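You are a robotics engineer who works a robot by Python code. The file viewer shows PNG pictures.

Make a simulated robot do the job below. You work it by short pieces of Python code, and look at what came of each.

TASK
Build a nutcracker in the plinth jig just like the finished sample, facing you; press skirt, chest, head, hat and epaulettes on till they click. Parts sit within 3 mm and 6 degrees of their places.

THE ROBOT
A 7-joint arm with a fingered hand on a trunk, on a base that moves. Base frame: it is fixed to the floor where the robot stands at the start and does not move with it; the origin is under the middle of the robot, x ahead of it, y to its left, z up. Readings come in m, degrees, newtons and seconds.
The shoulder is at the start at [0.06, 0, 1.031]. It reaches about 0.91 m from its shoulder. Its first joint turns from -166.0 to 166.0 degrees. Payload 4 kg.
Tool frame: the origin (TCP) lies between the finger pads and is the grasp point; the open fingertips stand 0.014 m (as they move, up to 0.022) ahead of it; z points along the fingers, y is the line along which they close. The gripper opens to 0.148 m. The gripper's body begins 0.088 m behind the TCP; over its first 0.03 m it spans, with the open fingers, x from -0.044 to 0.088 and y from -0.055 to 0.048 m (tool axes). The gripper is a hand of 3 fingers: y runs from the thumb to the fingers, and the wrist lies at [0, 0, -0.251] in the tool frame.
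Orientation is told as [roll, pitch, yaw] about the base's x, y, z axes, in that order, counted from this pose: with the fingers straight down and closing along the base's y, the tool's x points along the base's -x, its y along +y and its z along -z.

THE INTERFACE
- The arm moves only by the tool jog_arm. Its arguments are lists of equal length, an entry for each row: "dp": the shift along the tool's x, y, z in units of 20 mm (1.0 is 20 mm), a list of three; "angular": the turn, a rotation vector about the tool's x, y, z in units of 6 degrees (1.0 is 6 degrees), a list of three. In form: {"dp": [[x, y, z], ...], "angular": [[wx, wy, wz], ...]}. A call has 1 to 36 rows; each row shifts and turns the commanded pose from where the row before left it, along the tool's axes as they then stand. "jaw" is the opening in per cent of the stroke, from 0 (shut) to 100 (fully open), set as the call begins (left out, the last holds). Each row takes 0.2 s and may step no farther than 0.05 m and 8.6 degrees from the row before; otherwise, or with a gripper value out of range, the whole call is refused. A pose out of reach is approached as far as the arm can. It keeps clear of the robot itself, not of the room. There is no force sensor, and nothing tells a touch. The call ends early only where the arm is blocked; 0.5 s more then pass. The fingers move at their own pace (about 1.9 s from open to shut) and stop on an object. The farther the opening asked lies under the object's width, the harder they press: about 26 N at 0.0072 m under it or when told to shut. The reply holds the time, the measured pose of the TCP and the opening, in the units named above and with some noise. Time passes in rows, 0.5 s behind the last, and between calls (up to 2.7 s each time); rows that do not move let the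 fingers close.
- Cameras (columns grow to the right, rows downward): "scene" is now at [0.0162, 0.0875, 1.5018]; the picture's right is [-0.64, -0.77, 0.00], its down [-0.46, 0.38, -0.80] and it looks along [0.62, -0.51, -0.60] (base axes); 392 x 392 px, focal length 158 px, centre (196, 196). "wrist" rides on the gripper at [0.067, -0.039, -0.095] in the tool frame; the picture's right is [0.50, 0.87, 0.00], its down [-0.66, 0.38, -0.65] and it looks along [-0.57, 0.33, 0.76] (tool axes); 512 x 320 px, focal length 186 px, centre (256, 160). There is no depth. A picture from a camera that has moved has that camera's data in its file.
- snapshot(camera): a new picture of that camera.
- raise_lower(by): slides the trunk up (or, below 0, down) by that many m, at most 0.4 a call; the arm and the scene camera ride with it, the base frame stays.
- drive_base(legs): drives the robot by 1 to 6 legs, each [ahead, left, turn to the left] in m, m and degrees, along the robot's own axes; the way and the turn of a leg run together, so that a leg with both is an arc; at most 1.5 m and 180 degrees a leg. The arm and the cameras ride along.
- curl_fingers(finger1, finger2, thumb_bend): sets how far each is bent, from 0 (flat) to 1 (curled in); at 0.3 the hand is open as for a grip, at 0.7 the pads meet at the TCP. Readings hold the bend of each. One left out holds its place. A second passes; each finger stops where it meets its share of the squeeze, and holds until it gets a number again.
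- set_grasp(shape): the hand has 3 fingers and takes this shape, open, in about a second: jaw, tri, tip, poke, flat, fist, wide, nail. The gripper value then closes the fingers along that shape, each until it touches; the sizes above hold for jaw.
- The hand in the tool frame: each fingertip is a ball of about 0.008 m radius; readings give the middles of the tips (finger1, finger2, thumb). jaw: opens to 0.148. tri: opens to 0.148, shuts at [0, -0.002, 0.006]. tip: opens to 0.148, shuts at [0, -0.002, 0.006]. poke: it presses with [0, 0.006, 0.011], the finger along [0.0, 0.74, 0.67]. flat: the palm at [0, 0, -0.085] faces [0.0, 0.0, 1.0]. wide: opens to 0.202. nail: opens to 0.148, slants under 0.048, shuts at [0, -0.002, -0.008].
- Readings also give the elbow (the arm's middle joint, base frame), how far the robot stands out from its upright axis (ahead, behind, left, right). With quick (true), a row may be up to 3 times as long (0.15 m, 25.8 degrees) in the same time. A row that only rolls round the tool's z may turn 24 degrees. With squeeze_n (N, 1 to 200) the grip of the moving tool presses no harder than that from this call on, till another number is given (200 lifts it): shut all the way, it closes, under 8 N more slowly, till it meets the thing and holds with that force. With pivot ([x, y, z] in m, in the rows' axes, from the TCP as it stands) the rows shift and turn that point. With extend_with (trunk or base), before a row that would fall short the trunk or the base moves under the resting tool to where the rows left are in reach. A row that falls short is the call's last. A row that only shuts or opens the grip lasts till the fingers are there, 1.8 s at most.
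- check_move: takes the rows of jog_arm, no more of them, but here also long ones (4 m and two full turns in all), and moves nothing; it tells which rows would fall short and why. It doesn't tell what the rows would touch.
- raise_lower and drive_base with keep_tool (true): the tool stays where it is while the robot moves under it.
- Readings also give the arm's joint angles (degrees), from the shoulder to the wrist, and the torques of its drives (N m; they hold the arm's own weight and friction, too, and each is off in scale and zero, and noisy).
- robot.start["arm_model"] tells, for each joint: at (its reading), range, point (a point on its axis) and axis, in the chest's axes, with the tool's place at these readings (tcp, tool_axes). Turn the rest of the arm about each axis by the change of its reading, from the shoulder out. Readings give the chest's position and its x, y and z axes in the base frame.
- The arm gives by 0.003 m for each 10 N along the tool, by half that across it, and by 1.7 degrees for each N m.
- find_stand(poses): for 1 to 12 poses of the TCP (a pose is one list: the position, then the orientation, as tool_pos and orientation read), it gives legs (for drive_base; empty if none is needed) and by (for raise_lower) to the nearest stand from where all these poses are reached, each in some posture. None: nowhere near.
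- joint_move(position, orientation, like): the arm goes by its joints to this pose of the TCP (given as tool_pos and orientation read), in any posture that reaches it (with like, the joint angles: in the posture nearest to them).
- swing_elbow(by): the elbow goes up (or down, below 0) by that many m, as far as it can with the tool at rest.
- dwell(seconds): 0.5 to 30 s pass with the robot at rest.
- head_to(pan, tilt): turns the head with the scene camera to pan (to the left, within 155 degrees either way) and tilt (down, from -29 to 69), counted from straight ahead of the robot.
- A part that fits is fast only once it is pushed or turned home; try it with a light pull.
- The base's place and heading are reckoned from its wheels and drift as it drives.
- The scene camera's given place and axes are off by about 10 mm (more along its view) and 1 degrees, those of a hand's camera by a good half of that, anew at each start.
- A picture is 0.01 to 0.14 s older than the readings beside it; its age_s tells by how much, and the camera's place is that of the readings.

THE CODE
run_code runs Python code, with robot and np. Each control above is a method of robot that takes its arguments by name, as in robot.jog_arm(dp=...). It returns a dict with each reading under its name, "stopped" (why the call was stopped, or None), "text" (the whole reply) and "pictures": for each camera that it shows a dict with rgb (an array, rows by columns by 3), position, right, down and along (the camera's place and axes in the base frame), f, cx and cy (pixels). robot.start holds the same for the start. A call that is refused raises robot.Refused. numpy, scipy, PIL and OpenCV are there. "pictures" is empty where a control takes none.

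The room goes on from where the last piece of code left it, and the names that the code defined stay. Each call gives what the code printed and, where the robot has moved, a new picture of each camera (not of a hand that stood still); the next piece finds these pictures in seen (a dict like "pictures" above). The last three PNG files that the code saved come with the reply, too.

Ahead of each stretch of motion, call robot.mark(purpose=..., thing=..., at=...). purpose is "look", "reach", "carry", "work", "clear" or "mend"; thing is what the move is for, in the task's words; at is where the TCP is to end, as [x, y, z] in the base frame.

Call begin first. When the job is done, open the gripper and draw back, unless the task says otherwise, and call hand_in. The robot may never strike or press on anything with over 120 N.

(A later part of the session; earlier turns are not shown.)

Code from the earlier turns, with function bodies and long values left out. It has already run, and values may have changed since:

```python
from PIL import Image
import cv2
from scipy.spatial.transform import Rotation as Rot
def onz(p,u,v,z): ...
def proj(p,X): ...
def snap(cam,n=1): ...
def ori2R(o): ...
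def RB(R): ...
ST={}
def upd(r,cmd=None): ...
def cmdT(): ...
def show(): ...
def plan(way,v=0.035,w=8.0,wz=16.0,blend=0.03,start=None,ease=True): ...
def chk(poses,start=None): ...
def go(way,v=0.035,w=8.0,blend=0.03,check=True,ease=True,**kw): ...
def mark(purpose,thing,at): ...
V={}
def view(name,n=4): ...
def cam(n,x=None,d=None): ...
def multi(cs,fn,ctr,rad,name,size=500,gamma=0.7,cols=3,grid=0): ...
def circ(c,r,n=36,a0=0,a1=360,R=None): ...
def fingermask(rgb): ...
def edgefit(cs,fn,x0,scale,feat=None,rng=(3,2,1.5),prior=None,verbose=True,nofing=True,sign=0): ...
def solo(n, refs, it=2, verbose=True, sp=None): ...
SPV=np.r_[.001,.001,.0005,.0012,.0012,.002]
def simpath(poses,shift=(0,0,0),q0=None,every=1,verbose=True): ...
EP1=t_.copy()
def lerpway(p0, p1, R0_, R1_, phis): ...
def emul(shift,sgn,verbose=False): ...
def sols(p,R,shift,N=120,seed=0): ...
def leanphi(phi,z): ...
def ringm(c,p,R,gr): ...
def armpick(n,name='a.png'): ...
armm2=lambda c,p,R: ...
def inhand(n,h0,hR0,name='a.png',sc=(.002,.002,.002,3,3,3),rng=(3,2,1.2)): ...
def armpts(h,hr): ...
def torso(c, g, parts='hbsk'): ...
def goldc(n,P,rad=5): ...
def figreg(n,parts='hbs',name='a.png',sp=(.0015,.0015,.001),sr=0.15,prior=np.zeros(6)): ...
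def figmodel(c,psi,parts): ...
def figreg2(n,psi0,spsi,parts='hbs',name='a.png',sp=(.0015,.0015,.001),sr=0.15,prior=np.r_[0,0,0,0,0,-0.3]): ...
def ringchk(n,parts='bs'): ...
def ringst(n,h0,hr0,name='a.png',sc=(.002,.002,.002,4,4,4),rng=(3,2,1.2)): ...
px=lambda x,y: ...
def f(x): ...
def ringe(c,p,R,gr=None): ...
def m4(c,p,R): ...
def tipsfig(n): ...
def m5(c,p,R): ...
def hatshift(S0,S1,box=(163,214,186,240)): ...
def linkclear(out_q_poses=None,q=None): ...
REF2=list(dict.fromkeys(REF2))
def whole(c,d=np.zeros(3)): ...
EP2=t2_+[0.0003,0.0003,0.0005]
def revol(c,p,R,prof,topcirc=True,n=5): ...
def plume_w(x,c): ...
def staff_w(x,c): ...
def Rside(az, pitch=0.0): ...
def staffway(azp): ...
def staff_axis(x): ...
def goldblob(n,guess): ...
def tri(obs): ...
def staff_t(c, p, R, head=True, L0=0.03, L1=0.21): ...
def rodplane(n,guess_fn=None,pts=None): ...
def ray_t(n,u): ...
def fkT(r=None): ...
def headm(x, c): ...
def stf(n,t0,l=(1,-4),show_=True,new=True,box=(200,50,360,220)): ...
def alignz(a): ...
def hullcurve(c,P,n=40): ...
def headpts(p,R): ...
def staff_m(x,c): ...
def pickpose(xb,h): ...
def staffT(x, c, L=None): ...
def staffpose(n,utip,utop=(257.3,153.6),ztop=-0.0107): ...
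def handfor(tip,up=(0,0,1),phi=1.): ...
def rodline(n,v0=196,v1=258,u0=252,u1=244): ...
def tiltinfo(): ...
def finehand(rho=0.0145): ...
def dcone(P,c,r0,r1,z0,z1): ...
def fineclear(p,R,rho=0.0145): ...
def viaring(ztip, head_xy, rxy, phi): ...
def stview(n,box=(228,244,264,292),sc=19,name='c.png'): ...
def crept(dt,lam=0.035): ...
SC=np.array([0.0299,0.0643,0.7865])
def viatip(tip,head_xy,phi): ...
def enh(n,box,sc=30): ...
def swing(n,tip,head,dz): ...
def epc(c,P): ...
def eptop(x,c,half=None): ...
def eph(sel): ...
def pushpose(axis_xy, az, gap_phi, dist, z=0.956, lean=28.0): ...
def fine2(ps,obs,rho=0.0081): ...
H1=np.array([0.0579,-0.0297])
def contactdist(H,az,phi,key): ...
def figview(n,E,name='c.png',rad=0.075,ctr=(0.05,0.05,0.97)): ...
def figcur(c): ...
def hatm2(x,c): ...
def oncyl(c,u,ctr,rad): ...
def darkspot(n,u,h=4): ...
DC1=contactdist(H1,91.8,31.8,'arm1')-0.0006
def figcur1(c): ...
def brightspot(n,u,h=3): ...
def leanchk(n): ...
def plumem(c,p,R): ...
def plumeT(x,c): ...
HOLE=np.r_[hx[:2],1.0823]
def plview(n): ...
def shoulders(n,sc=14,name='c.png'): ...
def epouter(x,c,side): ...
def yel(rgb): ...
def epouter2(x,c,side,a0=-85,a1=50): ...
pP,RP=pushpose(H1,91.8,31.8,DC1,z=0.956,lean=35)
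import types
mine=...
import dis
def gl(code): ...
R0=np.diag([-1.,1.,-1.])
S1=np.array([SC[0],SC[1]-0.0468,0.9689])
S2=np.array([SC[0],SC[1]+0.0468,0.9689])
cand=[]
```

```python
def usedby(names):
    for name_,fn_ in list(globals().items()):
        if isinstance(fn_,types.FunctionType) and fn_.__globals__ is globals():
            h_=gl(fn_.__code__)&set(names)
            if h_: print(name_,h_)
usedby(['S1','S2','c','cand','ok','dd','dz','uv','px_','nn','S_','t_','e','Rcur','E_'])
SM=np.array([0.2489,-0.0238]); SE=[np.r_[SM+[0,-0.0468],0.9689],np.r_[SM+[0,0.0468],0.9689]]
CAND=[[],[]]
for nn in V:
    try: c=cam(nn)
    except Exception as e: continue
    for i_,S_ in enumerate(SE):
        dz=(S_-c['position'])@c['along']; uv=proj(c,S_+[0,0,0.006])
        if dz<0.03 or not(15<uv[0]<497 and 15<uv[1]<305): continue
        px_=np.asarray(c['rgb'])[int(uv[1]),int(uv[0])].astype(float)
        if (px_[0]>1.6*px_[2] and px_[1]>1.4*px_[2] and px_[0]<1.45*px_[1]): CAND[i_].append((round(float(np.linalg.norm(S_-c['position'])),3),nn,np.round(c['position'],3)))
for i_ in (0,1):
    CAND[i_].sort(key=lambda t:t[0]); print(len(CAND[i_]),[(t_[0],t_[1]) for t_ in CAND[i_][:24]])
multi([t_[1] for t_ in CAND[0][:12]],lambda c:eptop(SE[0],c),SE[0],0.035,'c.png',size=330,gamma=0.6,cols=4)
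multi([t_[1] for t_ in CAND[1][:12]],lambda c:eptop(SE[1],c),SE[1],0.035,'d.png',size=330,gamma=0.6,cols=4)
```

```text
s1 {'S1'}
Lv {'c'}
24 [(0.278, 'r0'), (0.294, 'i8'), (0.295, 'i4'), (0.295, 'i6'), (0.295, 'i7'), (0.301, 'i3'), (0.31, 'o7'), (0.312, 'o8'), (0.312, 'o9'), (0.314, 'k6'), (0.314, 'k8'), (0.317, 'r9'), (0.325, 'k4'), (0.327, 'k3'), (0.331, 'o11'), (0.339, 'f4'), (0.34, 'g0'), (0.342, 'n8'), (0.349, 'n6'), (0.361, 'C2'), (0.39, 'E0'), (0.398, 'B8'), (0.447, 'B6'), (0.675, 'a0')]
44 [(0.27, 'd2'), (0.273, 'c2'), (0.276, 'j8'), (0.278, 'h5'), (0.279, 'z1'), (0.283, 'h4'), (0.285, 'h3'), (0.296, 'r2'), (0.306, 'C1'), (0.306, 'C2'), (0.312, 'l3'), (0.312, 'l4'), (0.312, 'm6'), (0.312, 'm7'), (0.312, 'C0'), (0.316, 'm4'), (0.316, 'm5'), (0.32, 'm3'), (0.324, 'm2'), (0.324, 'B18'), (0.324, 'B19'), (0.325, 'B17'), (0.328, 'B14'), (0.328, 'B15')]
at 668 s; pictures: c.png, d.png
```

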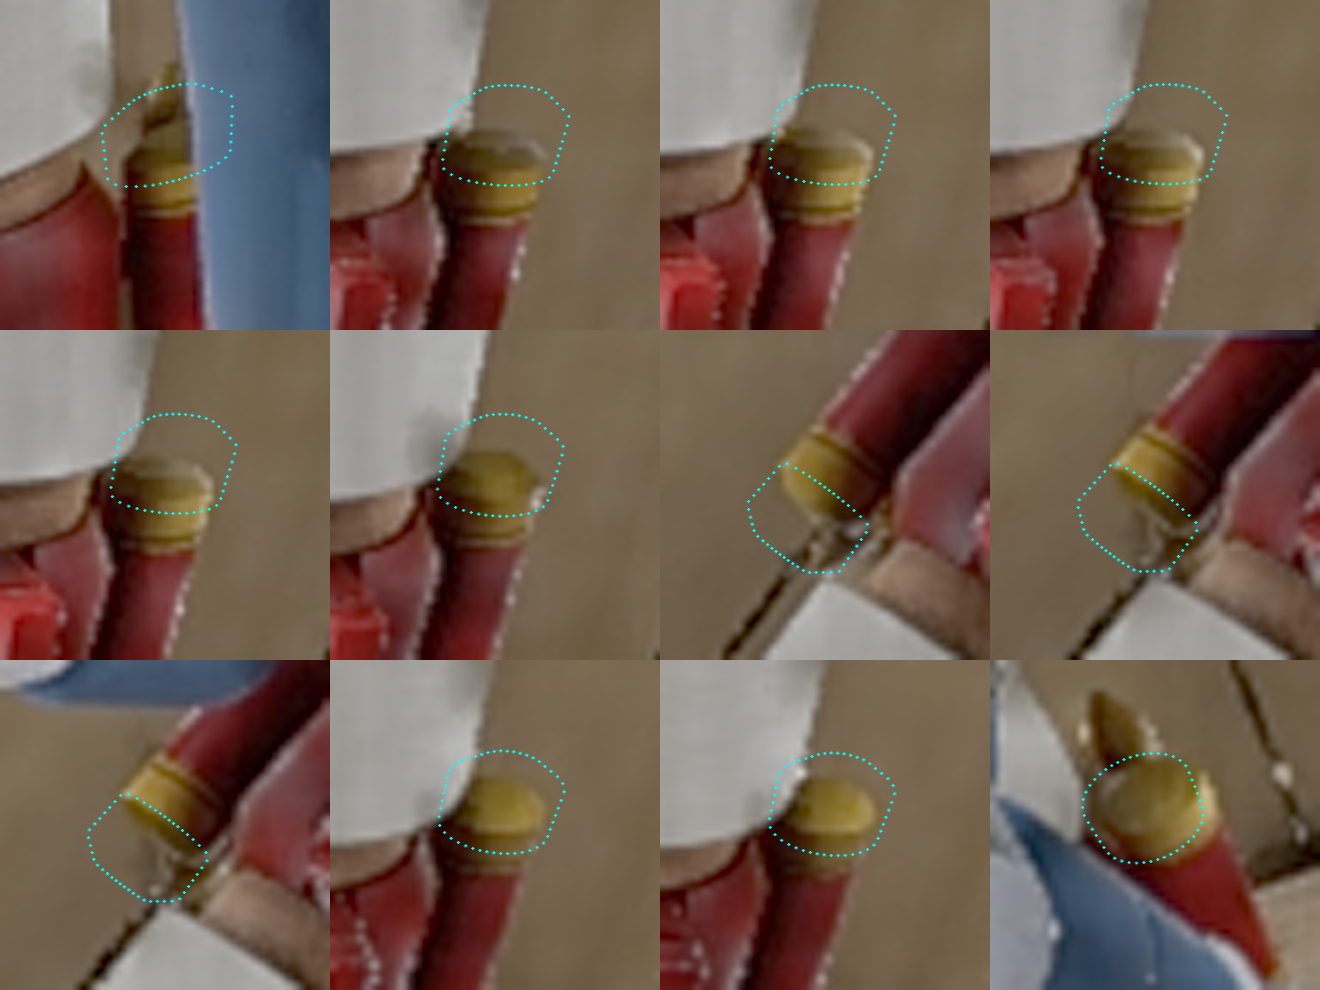

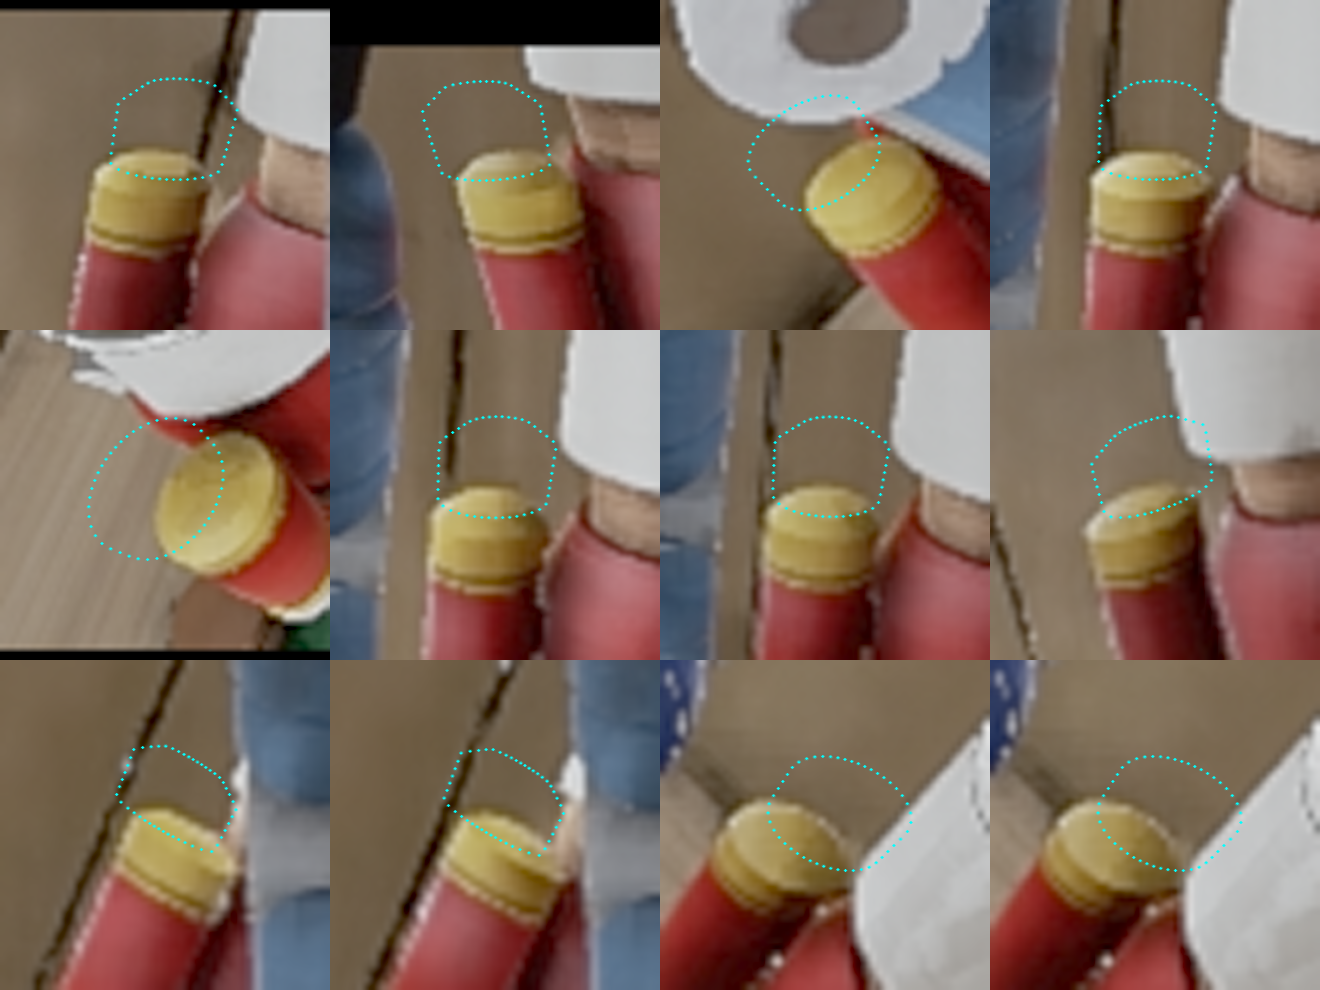

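```python
vs0=['i8','i4','i3','o7','o9','k6','k8','r9','k3','o11','f4','n8','C2','E0','B8']
vs1=['d2','c2','j8','h5','z1','h3','r2','C1','l3','m6','m3','B18']
def epup(x,c):
    cu=eptop(x,c)[0]; return [cu]
xs=[]
for vs,x0 in ((vs0,SE[0]+[0.008,0,-0.0105]),(vs1,SE[1]+[-0.008,0,-0.011])):
    x=edgefit(vs,epup,x0,[0.005,0.005,0.005],rng=(3,2,1.5,1.2))
    xs.append(x)
print('width',np.linalg.norm(xs[0][:2]-xs[1][:2]), 'mid',(xs[0]+xs[1])/2)
multi(vs0[:12],lambda c:eptop(xs[0],c),xs[0],0.03,'c.png',size=330,gamma=0.6,cols=4)
multi(vs1[:12],lambda c:eptop(xs[1],c),xs[1],0.03,'d.png',size=330,gamma=0.6,cols=4)
```

```text
fit [ 0.2585 -0.0717  0.9586] sd [0.0002 0.0001 0.0001] rms 0.56
fit [0.2381 0.0225 0.9584] sd [0.0001 0.0001 0.0001] rms 0.65
width 0.0963654787147932 mid [ 0.2483 -0.0246  0.9585]
at 668 s; pictures: c.png, d.png
```

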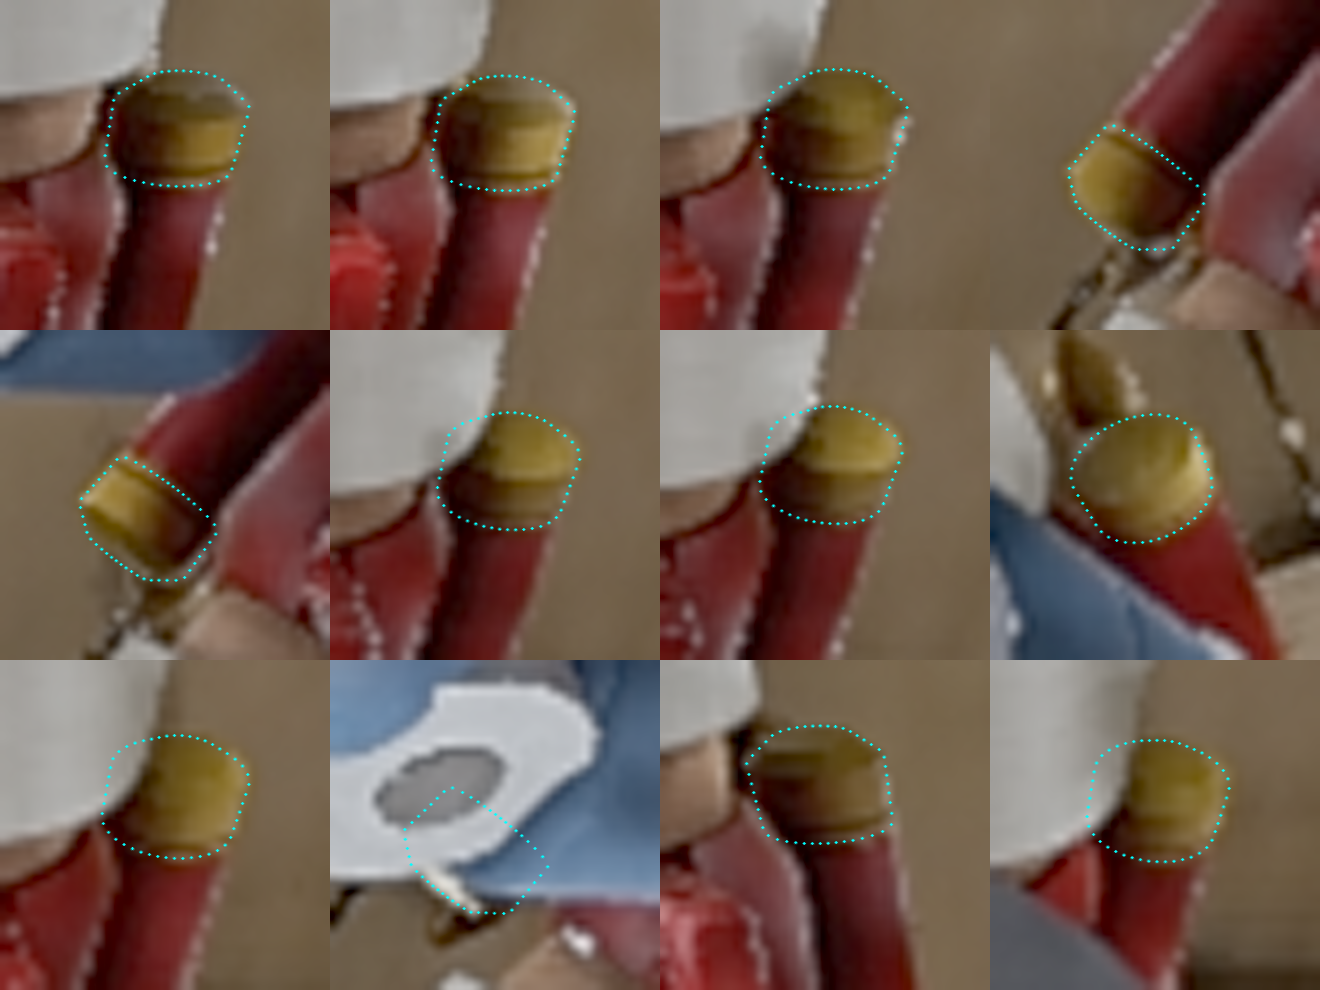

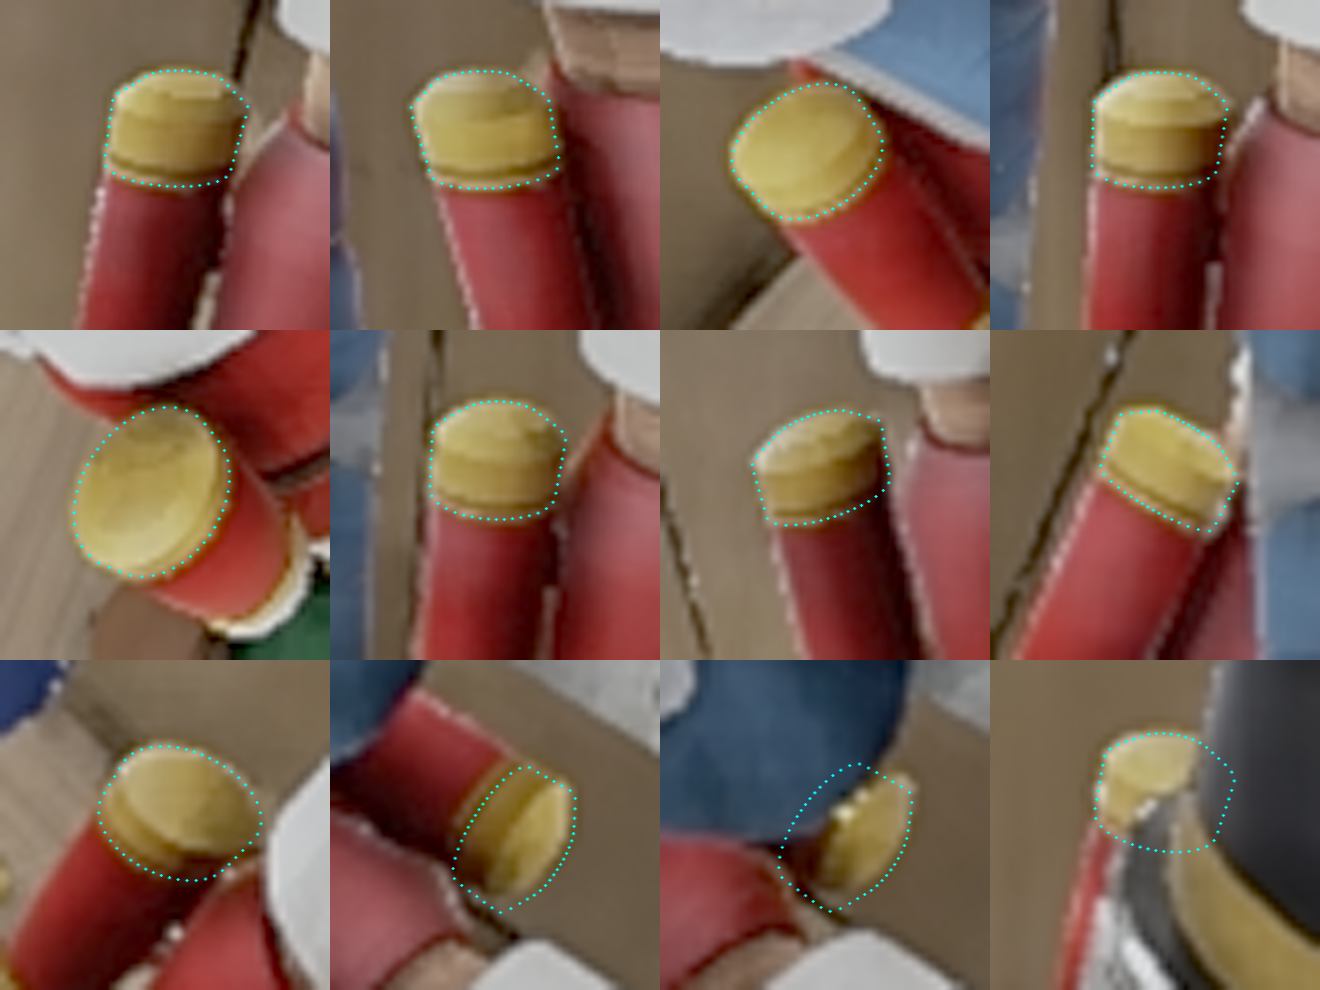

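```python
def topd(x,c): return [circ(np.array(x[:3]),x[3],24,0,345)]
for n_ in ['D9','E0']:
    print(n_, np.round(onz(cam(n_),*( (256.0,153.3) if n_=='D9' else tuple(proj(cam(n_),np.array([0.058,0.0157,1.123]))) ),1.123),4))
x=edgefit(['D9','E0'],topd,[0.058,0.0157,1.123,0.0025],[0.003,0.003,0.005,0.001],nofing=False); PT=x
multi(['D9','E0'],lambda c:topd(PT,c),np.array([0.058,0.0157,1.11]),0.02,'c.png',size=500,gamma=0.5)
ST_=np.array([0.2483,-0.0246,PT[2]-0.0104])
vs=[]
for nn in V:
    try: c=cam(nn)
    except Exception: continue
    dz=(ST_-c['position'])@c['along']; uv=proj(c,ST_-[0,0,0.015])
    if dz<0.03 or not(15<uv[0]<497 and 15<uv[1]<305): continue
    px_=np.asarray(c['rgb'])[int(uv[1]),int(uv[0])].astype(float)
    if px_[0]>2*px_[2] and px_[0]>2*px_[1]: vs.append((dz,nn))
vs=[v_[1] for v_ in sorted(vs)]; print(vs)
vs=vs[::max(1,len(vs)//8)][:8]
multi(vs,lambda c:topd(np.r_[ST_,PT[3]],c)+[circ(np.array([0.2483,-0.0246,1.0823-0.0104]),0.0337,48,0,352.5)],ST_-[0,0,0.025],0.045,'d.png',size=380,gamma=0.5,cols=4)
```

```text
D9 [0.0526 0.0152 1.123 ]
E0 [0.058  0.0157 1.123 ]
fit [0.0641 0.0151 1.1168 0.0027] sd [0.0007 0.0001 0.0008 0.0001] rms 0.66
['z1', 'n10', 'n8', 'n9', 'n7', 'm1', 'n6', 'n5', 'D9', 'D8', 'D7', 'D6', 'D5', 'D4', 'B8', 'E0', 'B20', 'B7', 'B6', 'w4', 'w5', 'w2', 'w1', 'w3', 'w0', 'w6', 'v6', 'a0']
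at 668 s; pictures: c.png, d.png
```

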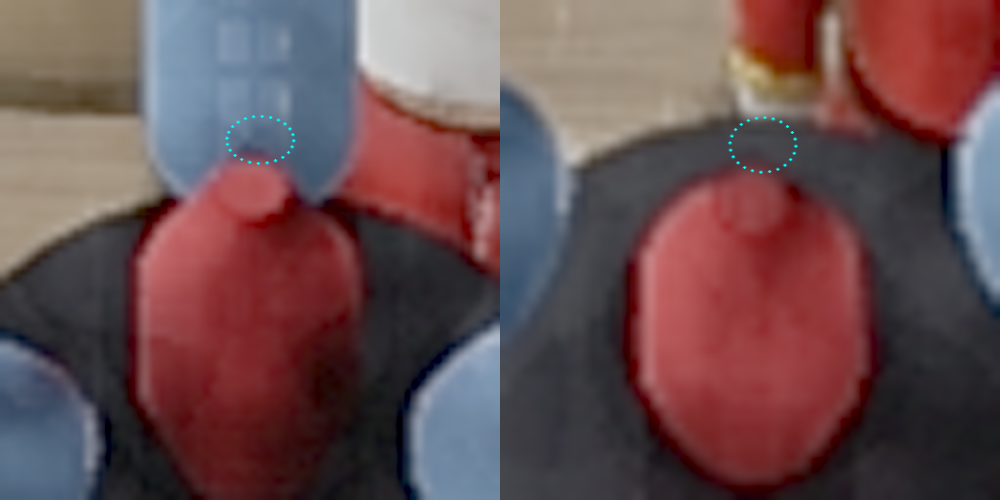

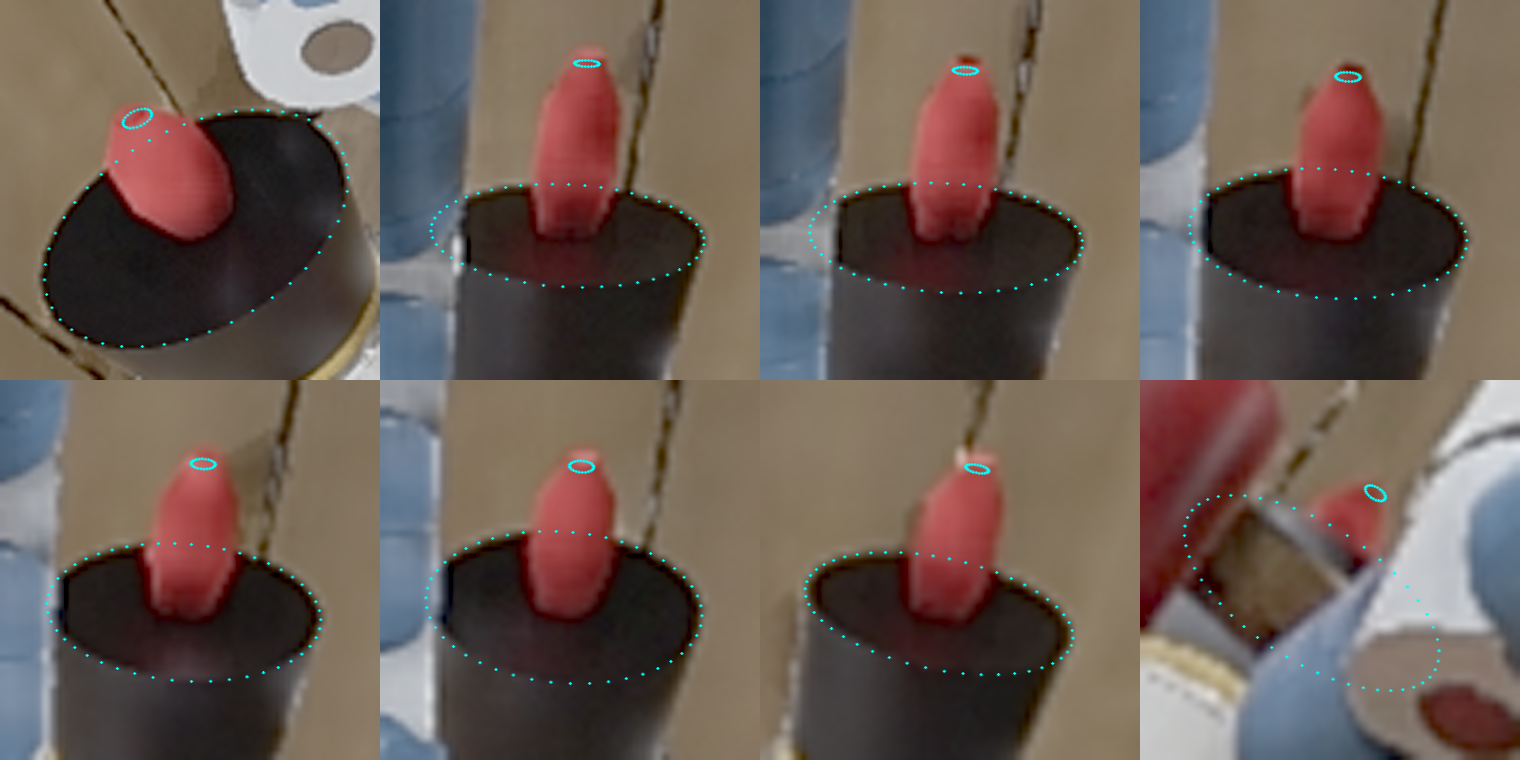

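```python
PT=edgefit(['D9','E0'],topd,[0.058,0.0157,1.1185,0.0027],[0.003,0.003,0.005,0.001],nofing=False)
multi(['D9','E0'],lambda c:topd(PT,c),np.array([0.058,0.0157,1.11]),0.02,'c.png',size=500,gamma=0.5)
pe=np.array([-0.085,0.016,1.205])
wayout=[(cmdT()[0]+[-0.02,0,0.035],None),(pe,None)]
ps=plan(wayout,0.03,8.0,blend=0.03); print(len(ps),chk(ps))
o=simpath(ps,every=2); linkclear(o)
```

```text
fit [0.0582 0.0158 1.1173 0.003 ] sd [0.0005 0.0001 0.0006 0.0001] rms 0.4
8 every row is in reach
0 [0.052 0.016 1.159] [-38  -8  -8 112  -1  76 -33] e 0.0 elbow [-0.224 -0.151  1.452] wrist [0.052 0.016 1.41 ]
2 [0.014 0.016 1.186] [-40 -14  -5 112  -1  81 -29] e 0.0 elbow [-0.251 -0.172  1.449] wrist [0.014 0.016 1.437]
4 [-0.035  0.016  1.196] [-42 -20  -1 116   0  84 -23] e 0.0 elbow [-0.28  -0.198  1.442] wrist [-0.035  0.016  1.447]
6 [-0.078  0.016  1.204] [-43 -26   3 118   1  87 -18] e 0.0 elbow [-0.303 -0.218  1.433] wrist [-0.078  0.016  1.454]
7 [-0.085  0.016  1.205] [-43 -27   4 119   2  88 -17] e 0.0 elbow [-0.307 -0.221  1.431] wrist [-0.085  0.016  1.456]
links {'hat': 0.227, 'sample top': 0.314, 'sample plume': 0.288, 'sample': 0.375, 'staff': 0.494, 'plume': 0.534}
at 668 s; pictures: scene, wrist, c.png
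```

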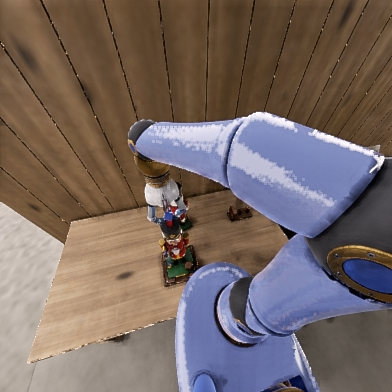

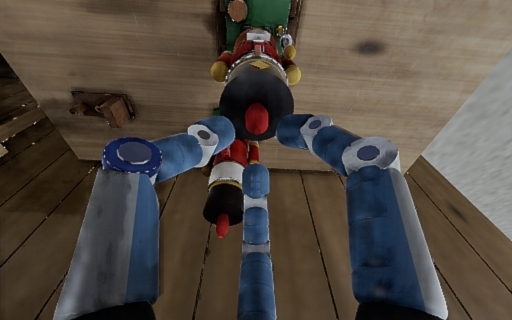

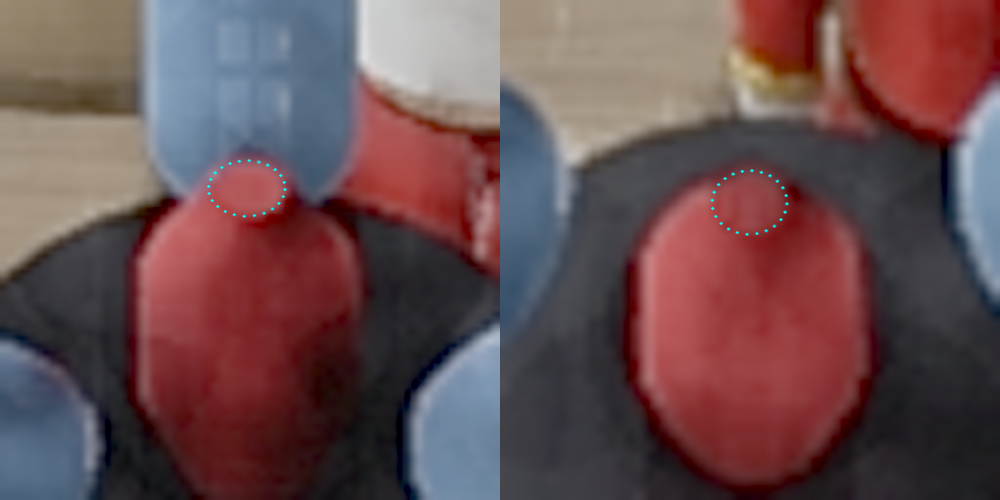

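```python
mark('clear','nutcracker',pe)
go(wayout,v=0.03,blend=0.03,jaw=100,squeeze_n=200)
view('E1'); solo('E1',['E0','D4','D5','B6','B7','B20']+REF2,sp=SPV*3)
multi(['E1'],lambda c:eptop(EP1,c)+eptop(EP2,c),np.array([0.045,0.016,0.94]),0.17,'c.png',size=1100,gamma=0.6)
for E_,side in ((EP1,1),(EP2,-1)):
    x=edgefit(['E1'],lambda x,c:epouter(x,c,side),np.array(E_),[0.003,0.003,0.0001],verbose=False,nofing=False); print(np.round((x-E_)*1e3,2))
sc_=snap('scene',4); a_=np.asarray(sc_['rgb'],np.float32)[150:310,120:260]
Image.fromarray((255*(np.clip(cv2.resize(a_,None,fx=7,fy=7,interpolation=cv2.INTER_CUBIC),0,255)/255)**0.7).astype(np.uint8)).save('d.png')
```

```text
t 669.6 T [-0.0858  0.0151  1.2017] rpy [  0.2  -0.3 -25.8] phi 4.2 err mm [-0.8 -0.9 -3.3] deg [ 0.05 -0.36  0.23] w 0.1458 stop None
  q [-44.9, -26.9, 2.8, 119.4, 1.0, 87.1, -16.5] tau [-0.24, -0.12, -0.38, -6.96, 0.04, 0.16, -0.07] bend [0.3, 0.3, 0.31]
E1 mount [ 0.0684 -0.0388 -0.0936] [-37.05 -21.35  57.33] | vs cmd [ 0.0691 -0.0406 -0.0898] [-37.42 -21.44  57.07]
E1 matches [('E0', 17), ('D4', 17), ('D5', 16), ('B6', 22), ('B7', 17), ('B20', 29), ('a1', 32), ('a6', 30), ('d2', 30), ('g1', 24), ('g6', 33), ('h3', 19), ('i2', 15), ('k3', 12), ('k8', 12), ('k0', 24), ('n5', 12), ('n10', 12), ('o6', 3), ('o11', 15), ('p9', 27), ('r8', 5)] d [-0.44  1.04 -0.77] [ 0.07 -0.06 -0.33] rms 0.17 pose [-0.0869  0.0165  1.2002]
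[-0.13 -1.45  0.  ]
[-1.49  0.68 -0.  ]
at 670 s; pictures: scene, wrist, c.png, d.png
```

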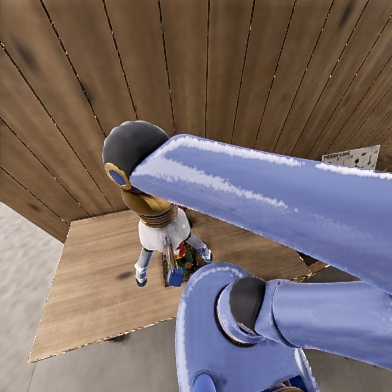

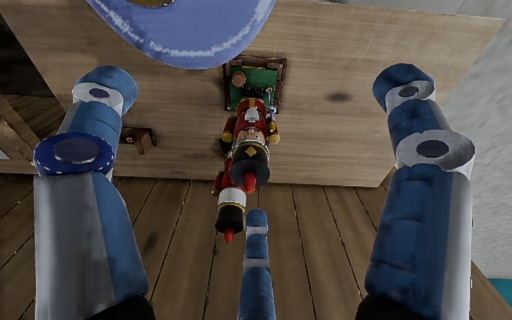

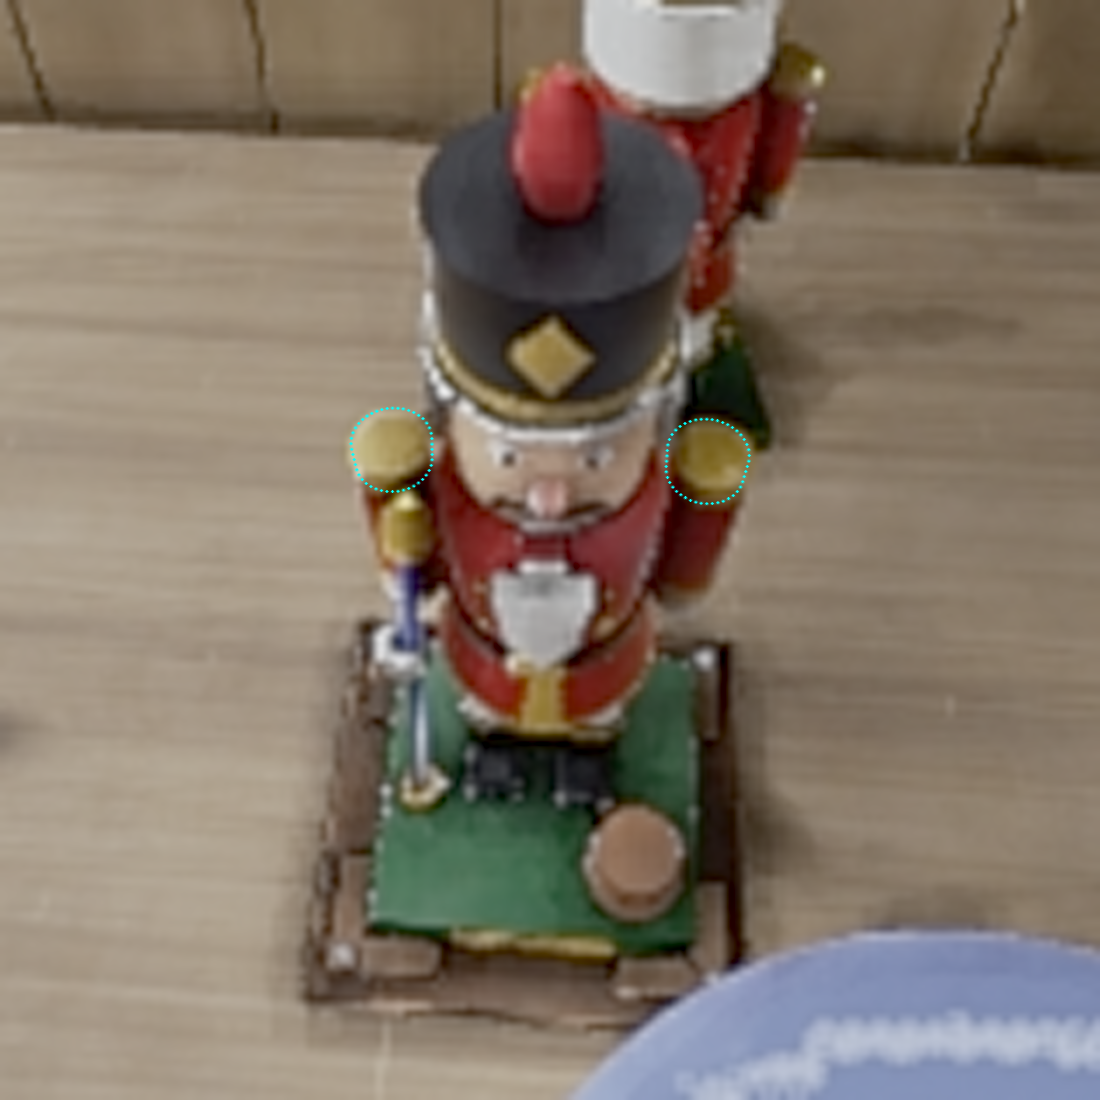

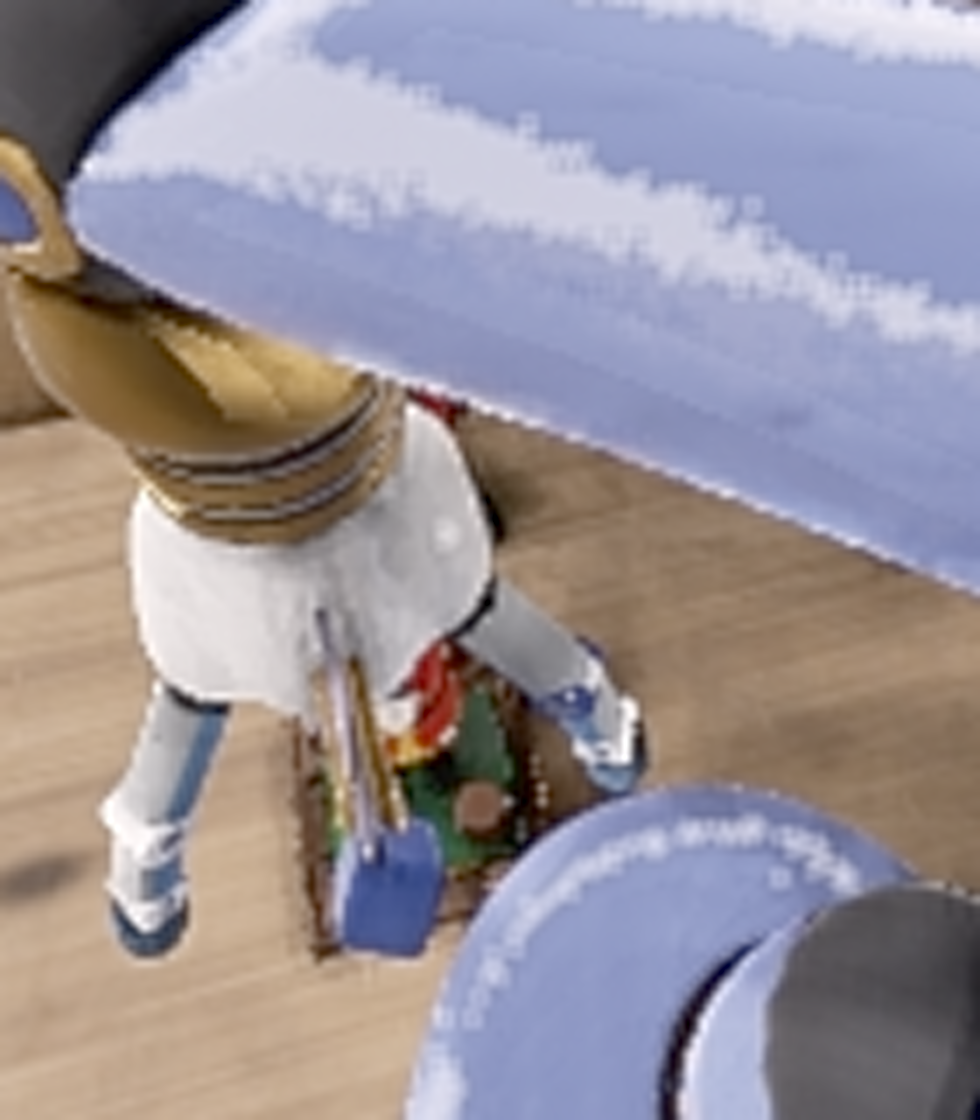

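Request:
hand_in()

```text
Handed in.
```

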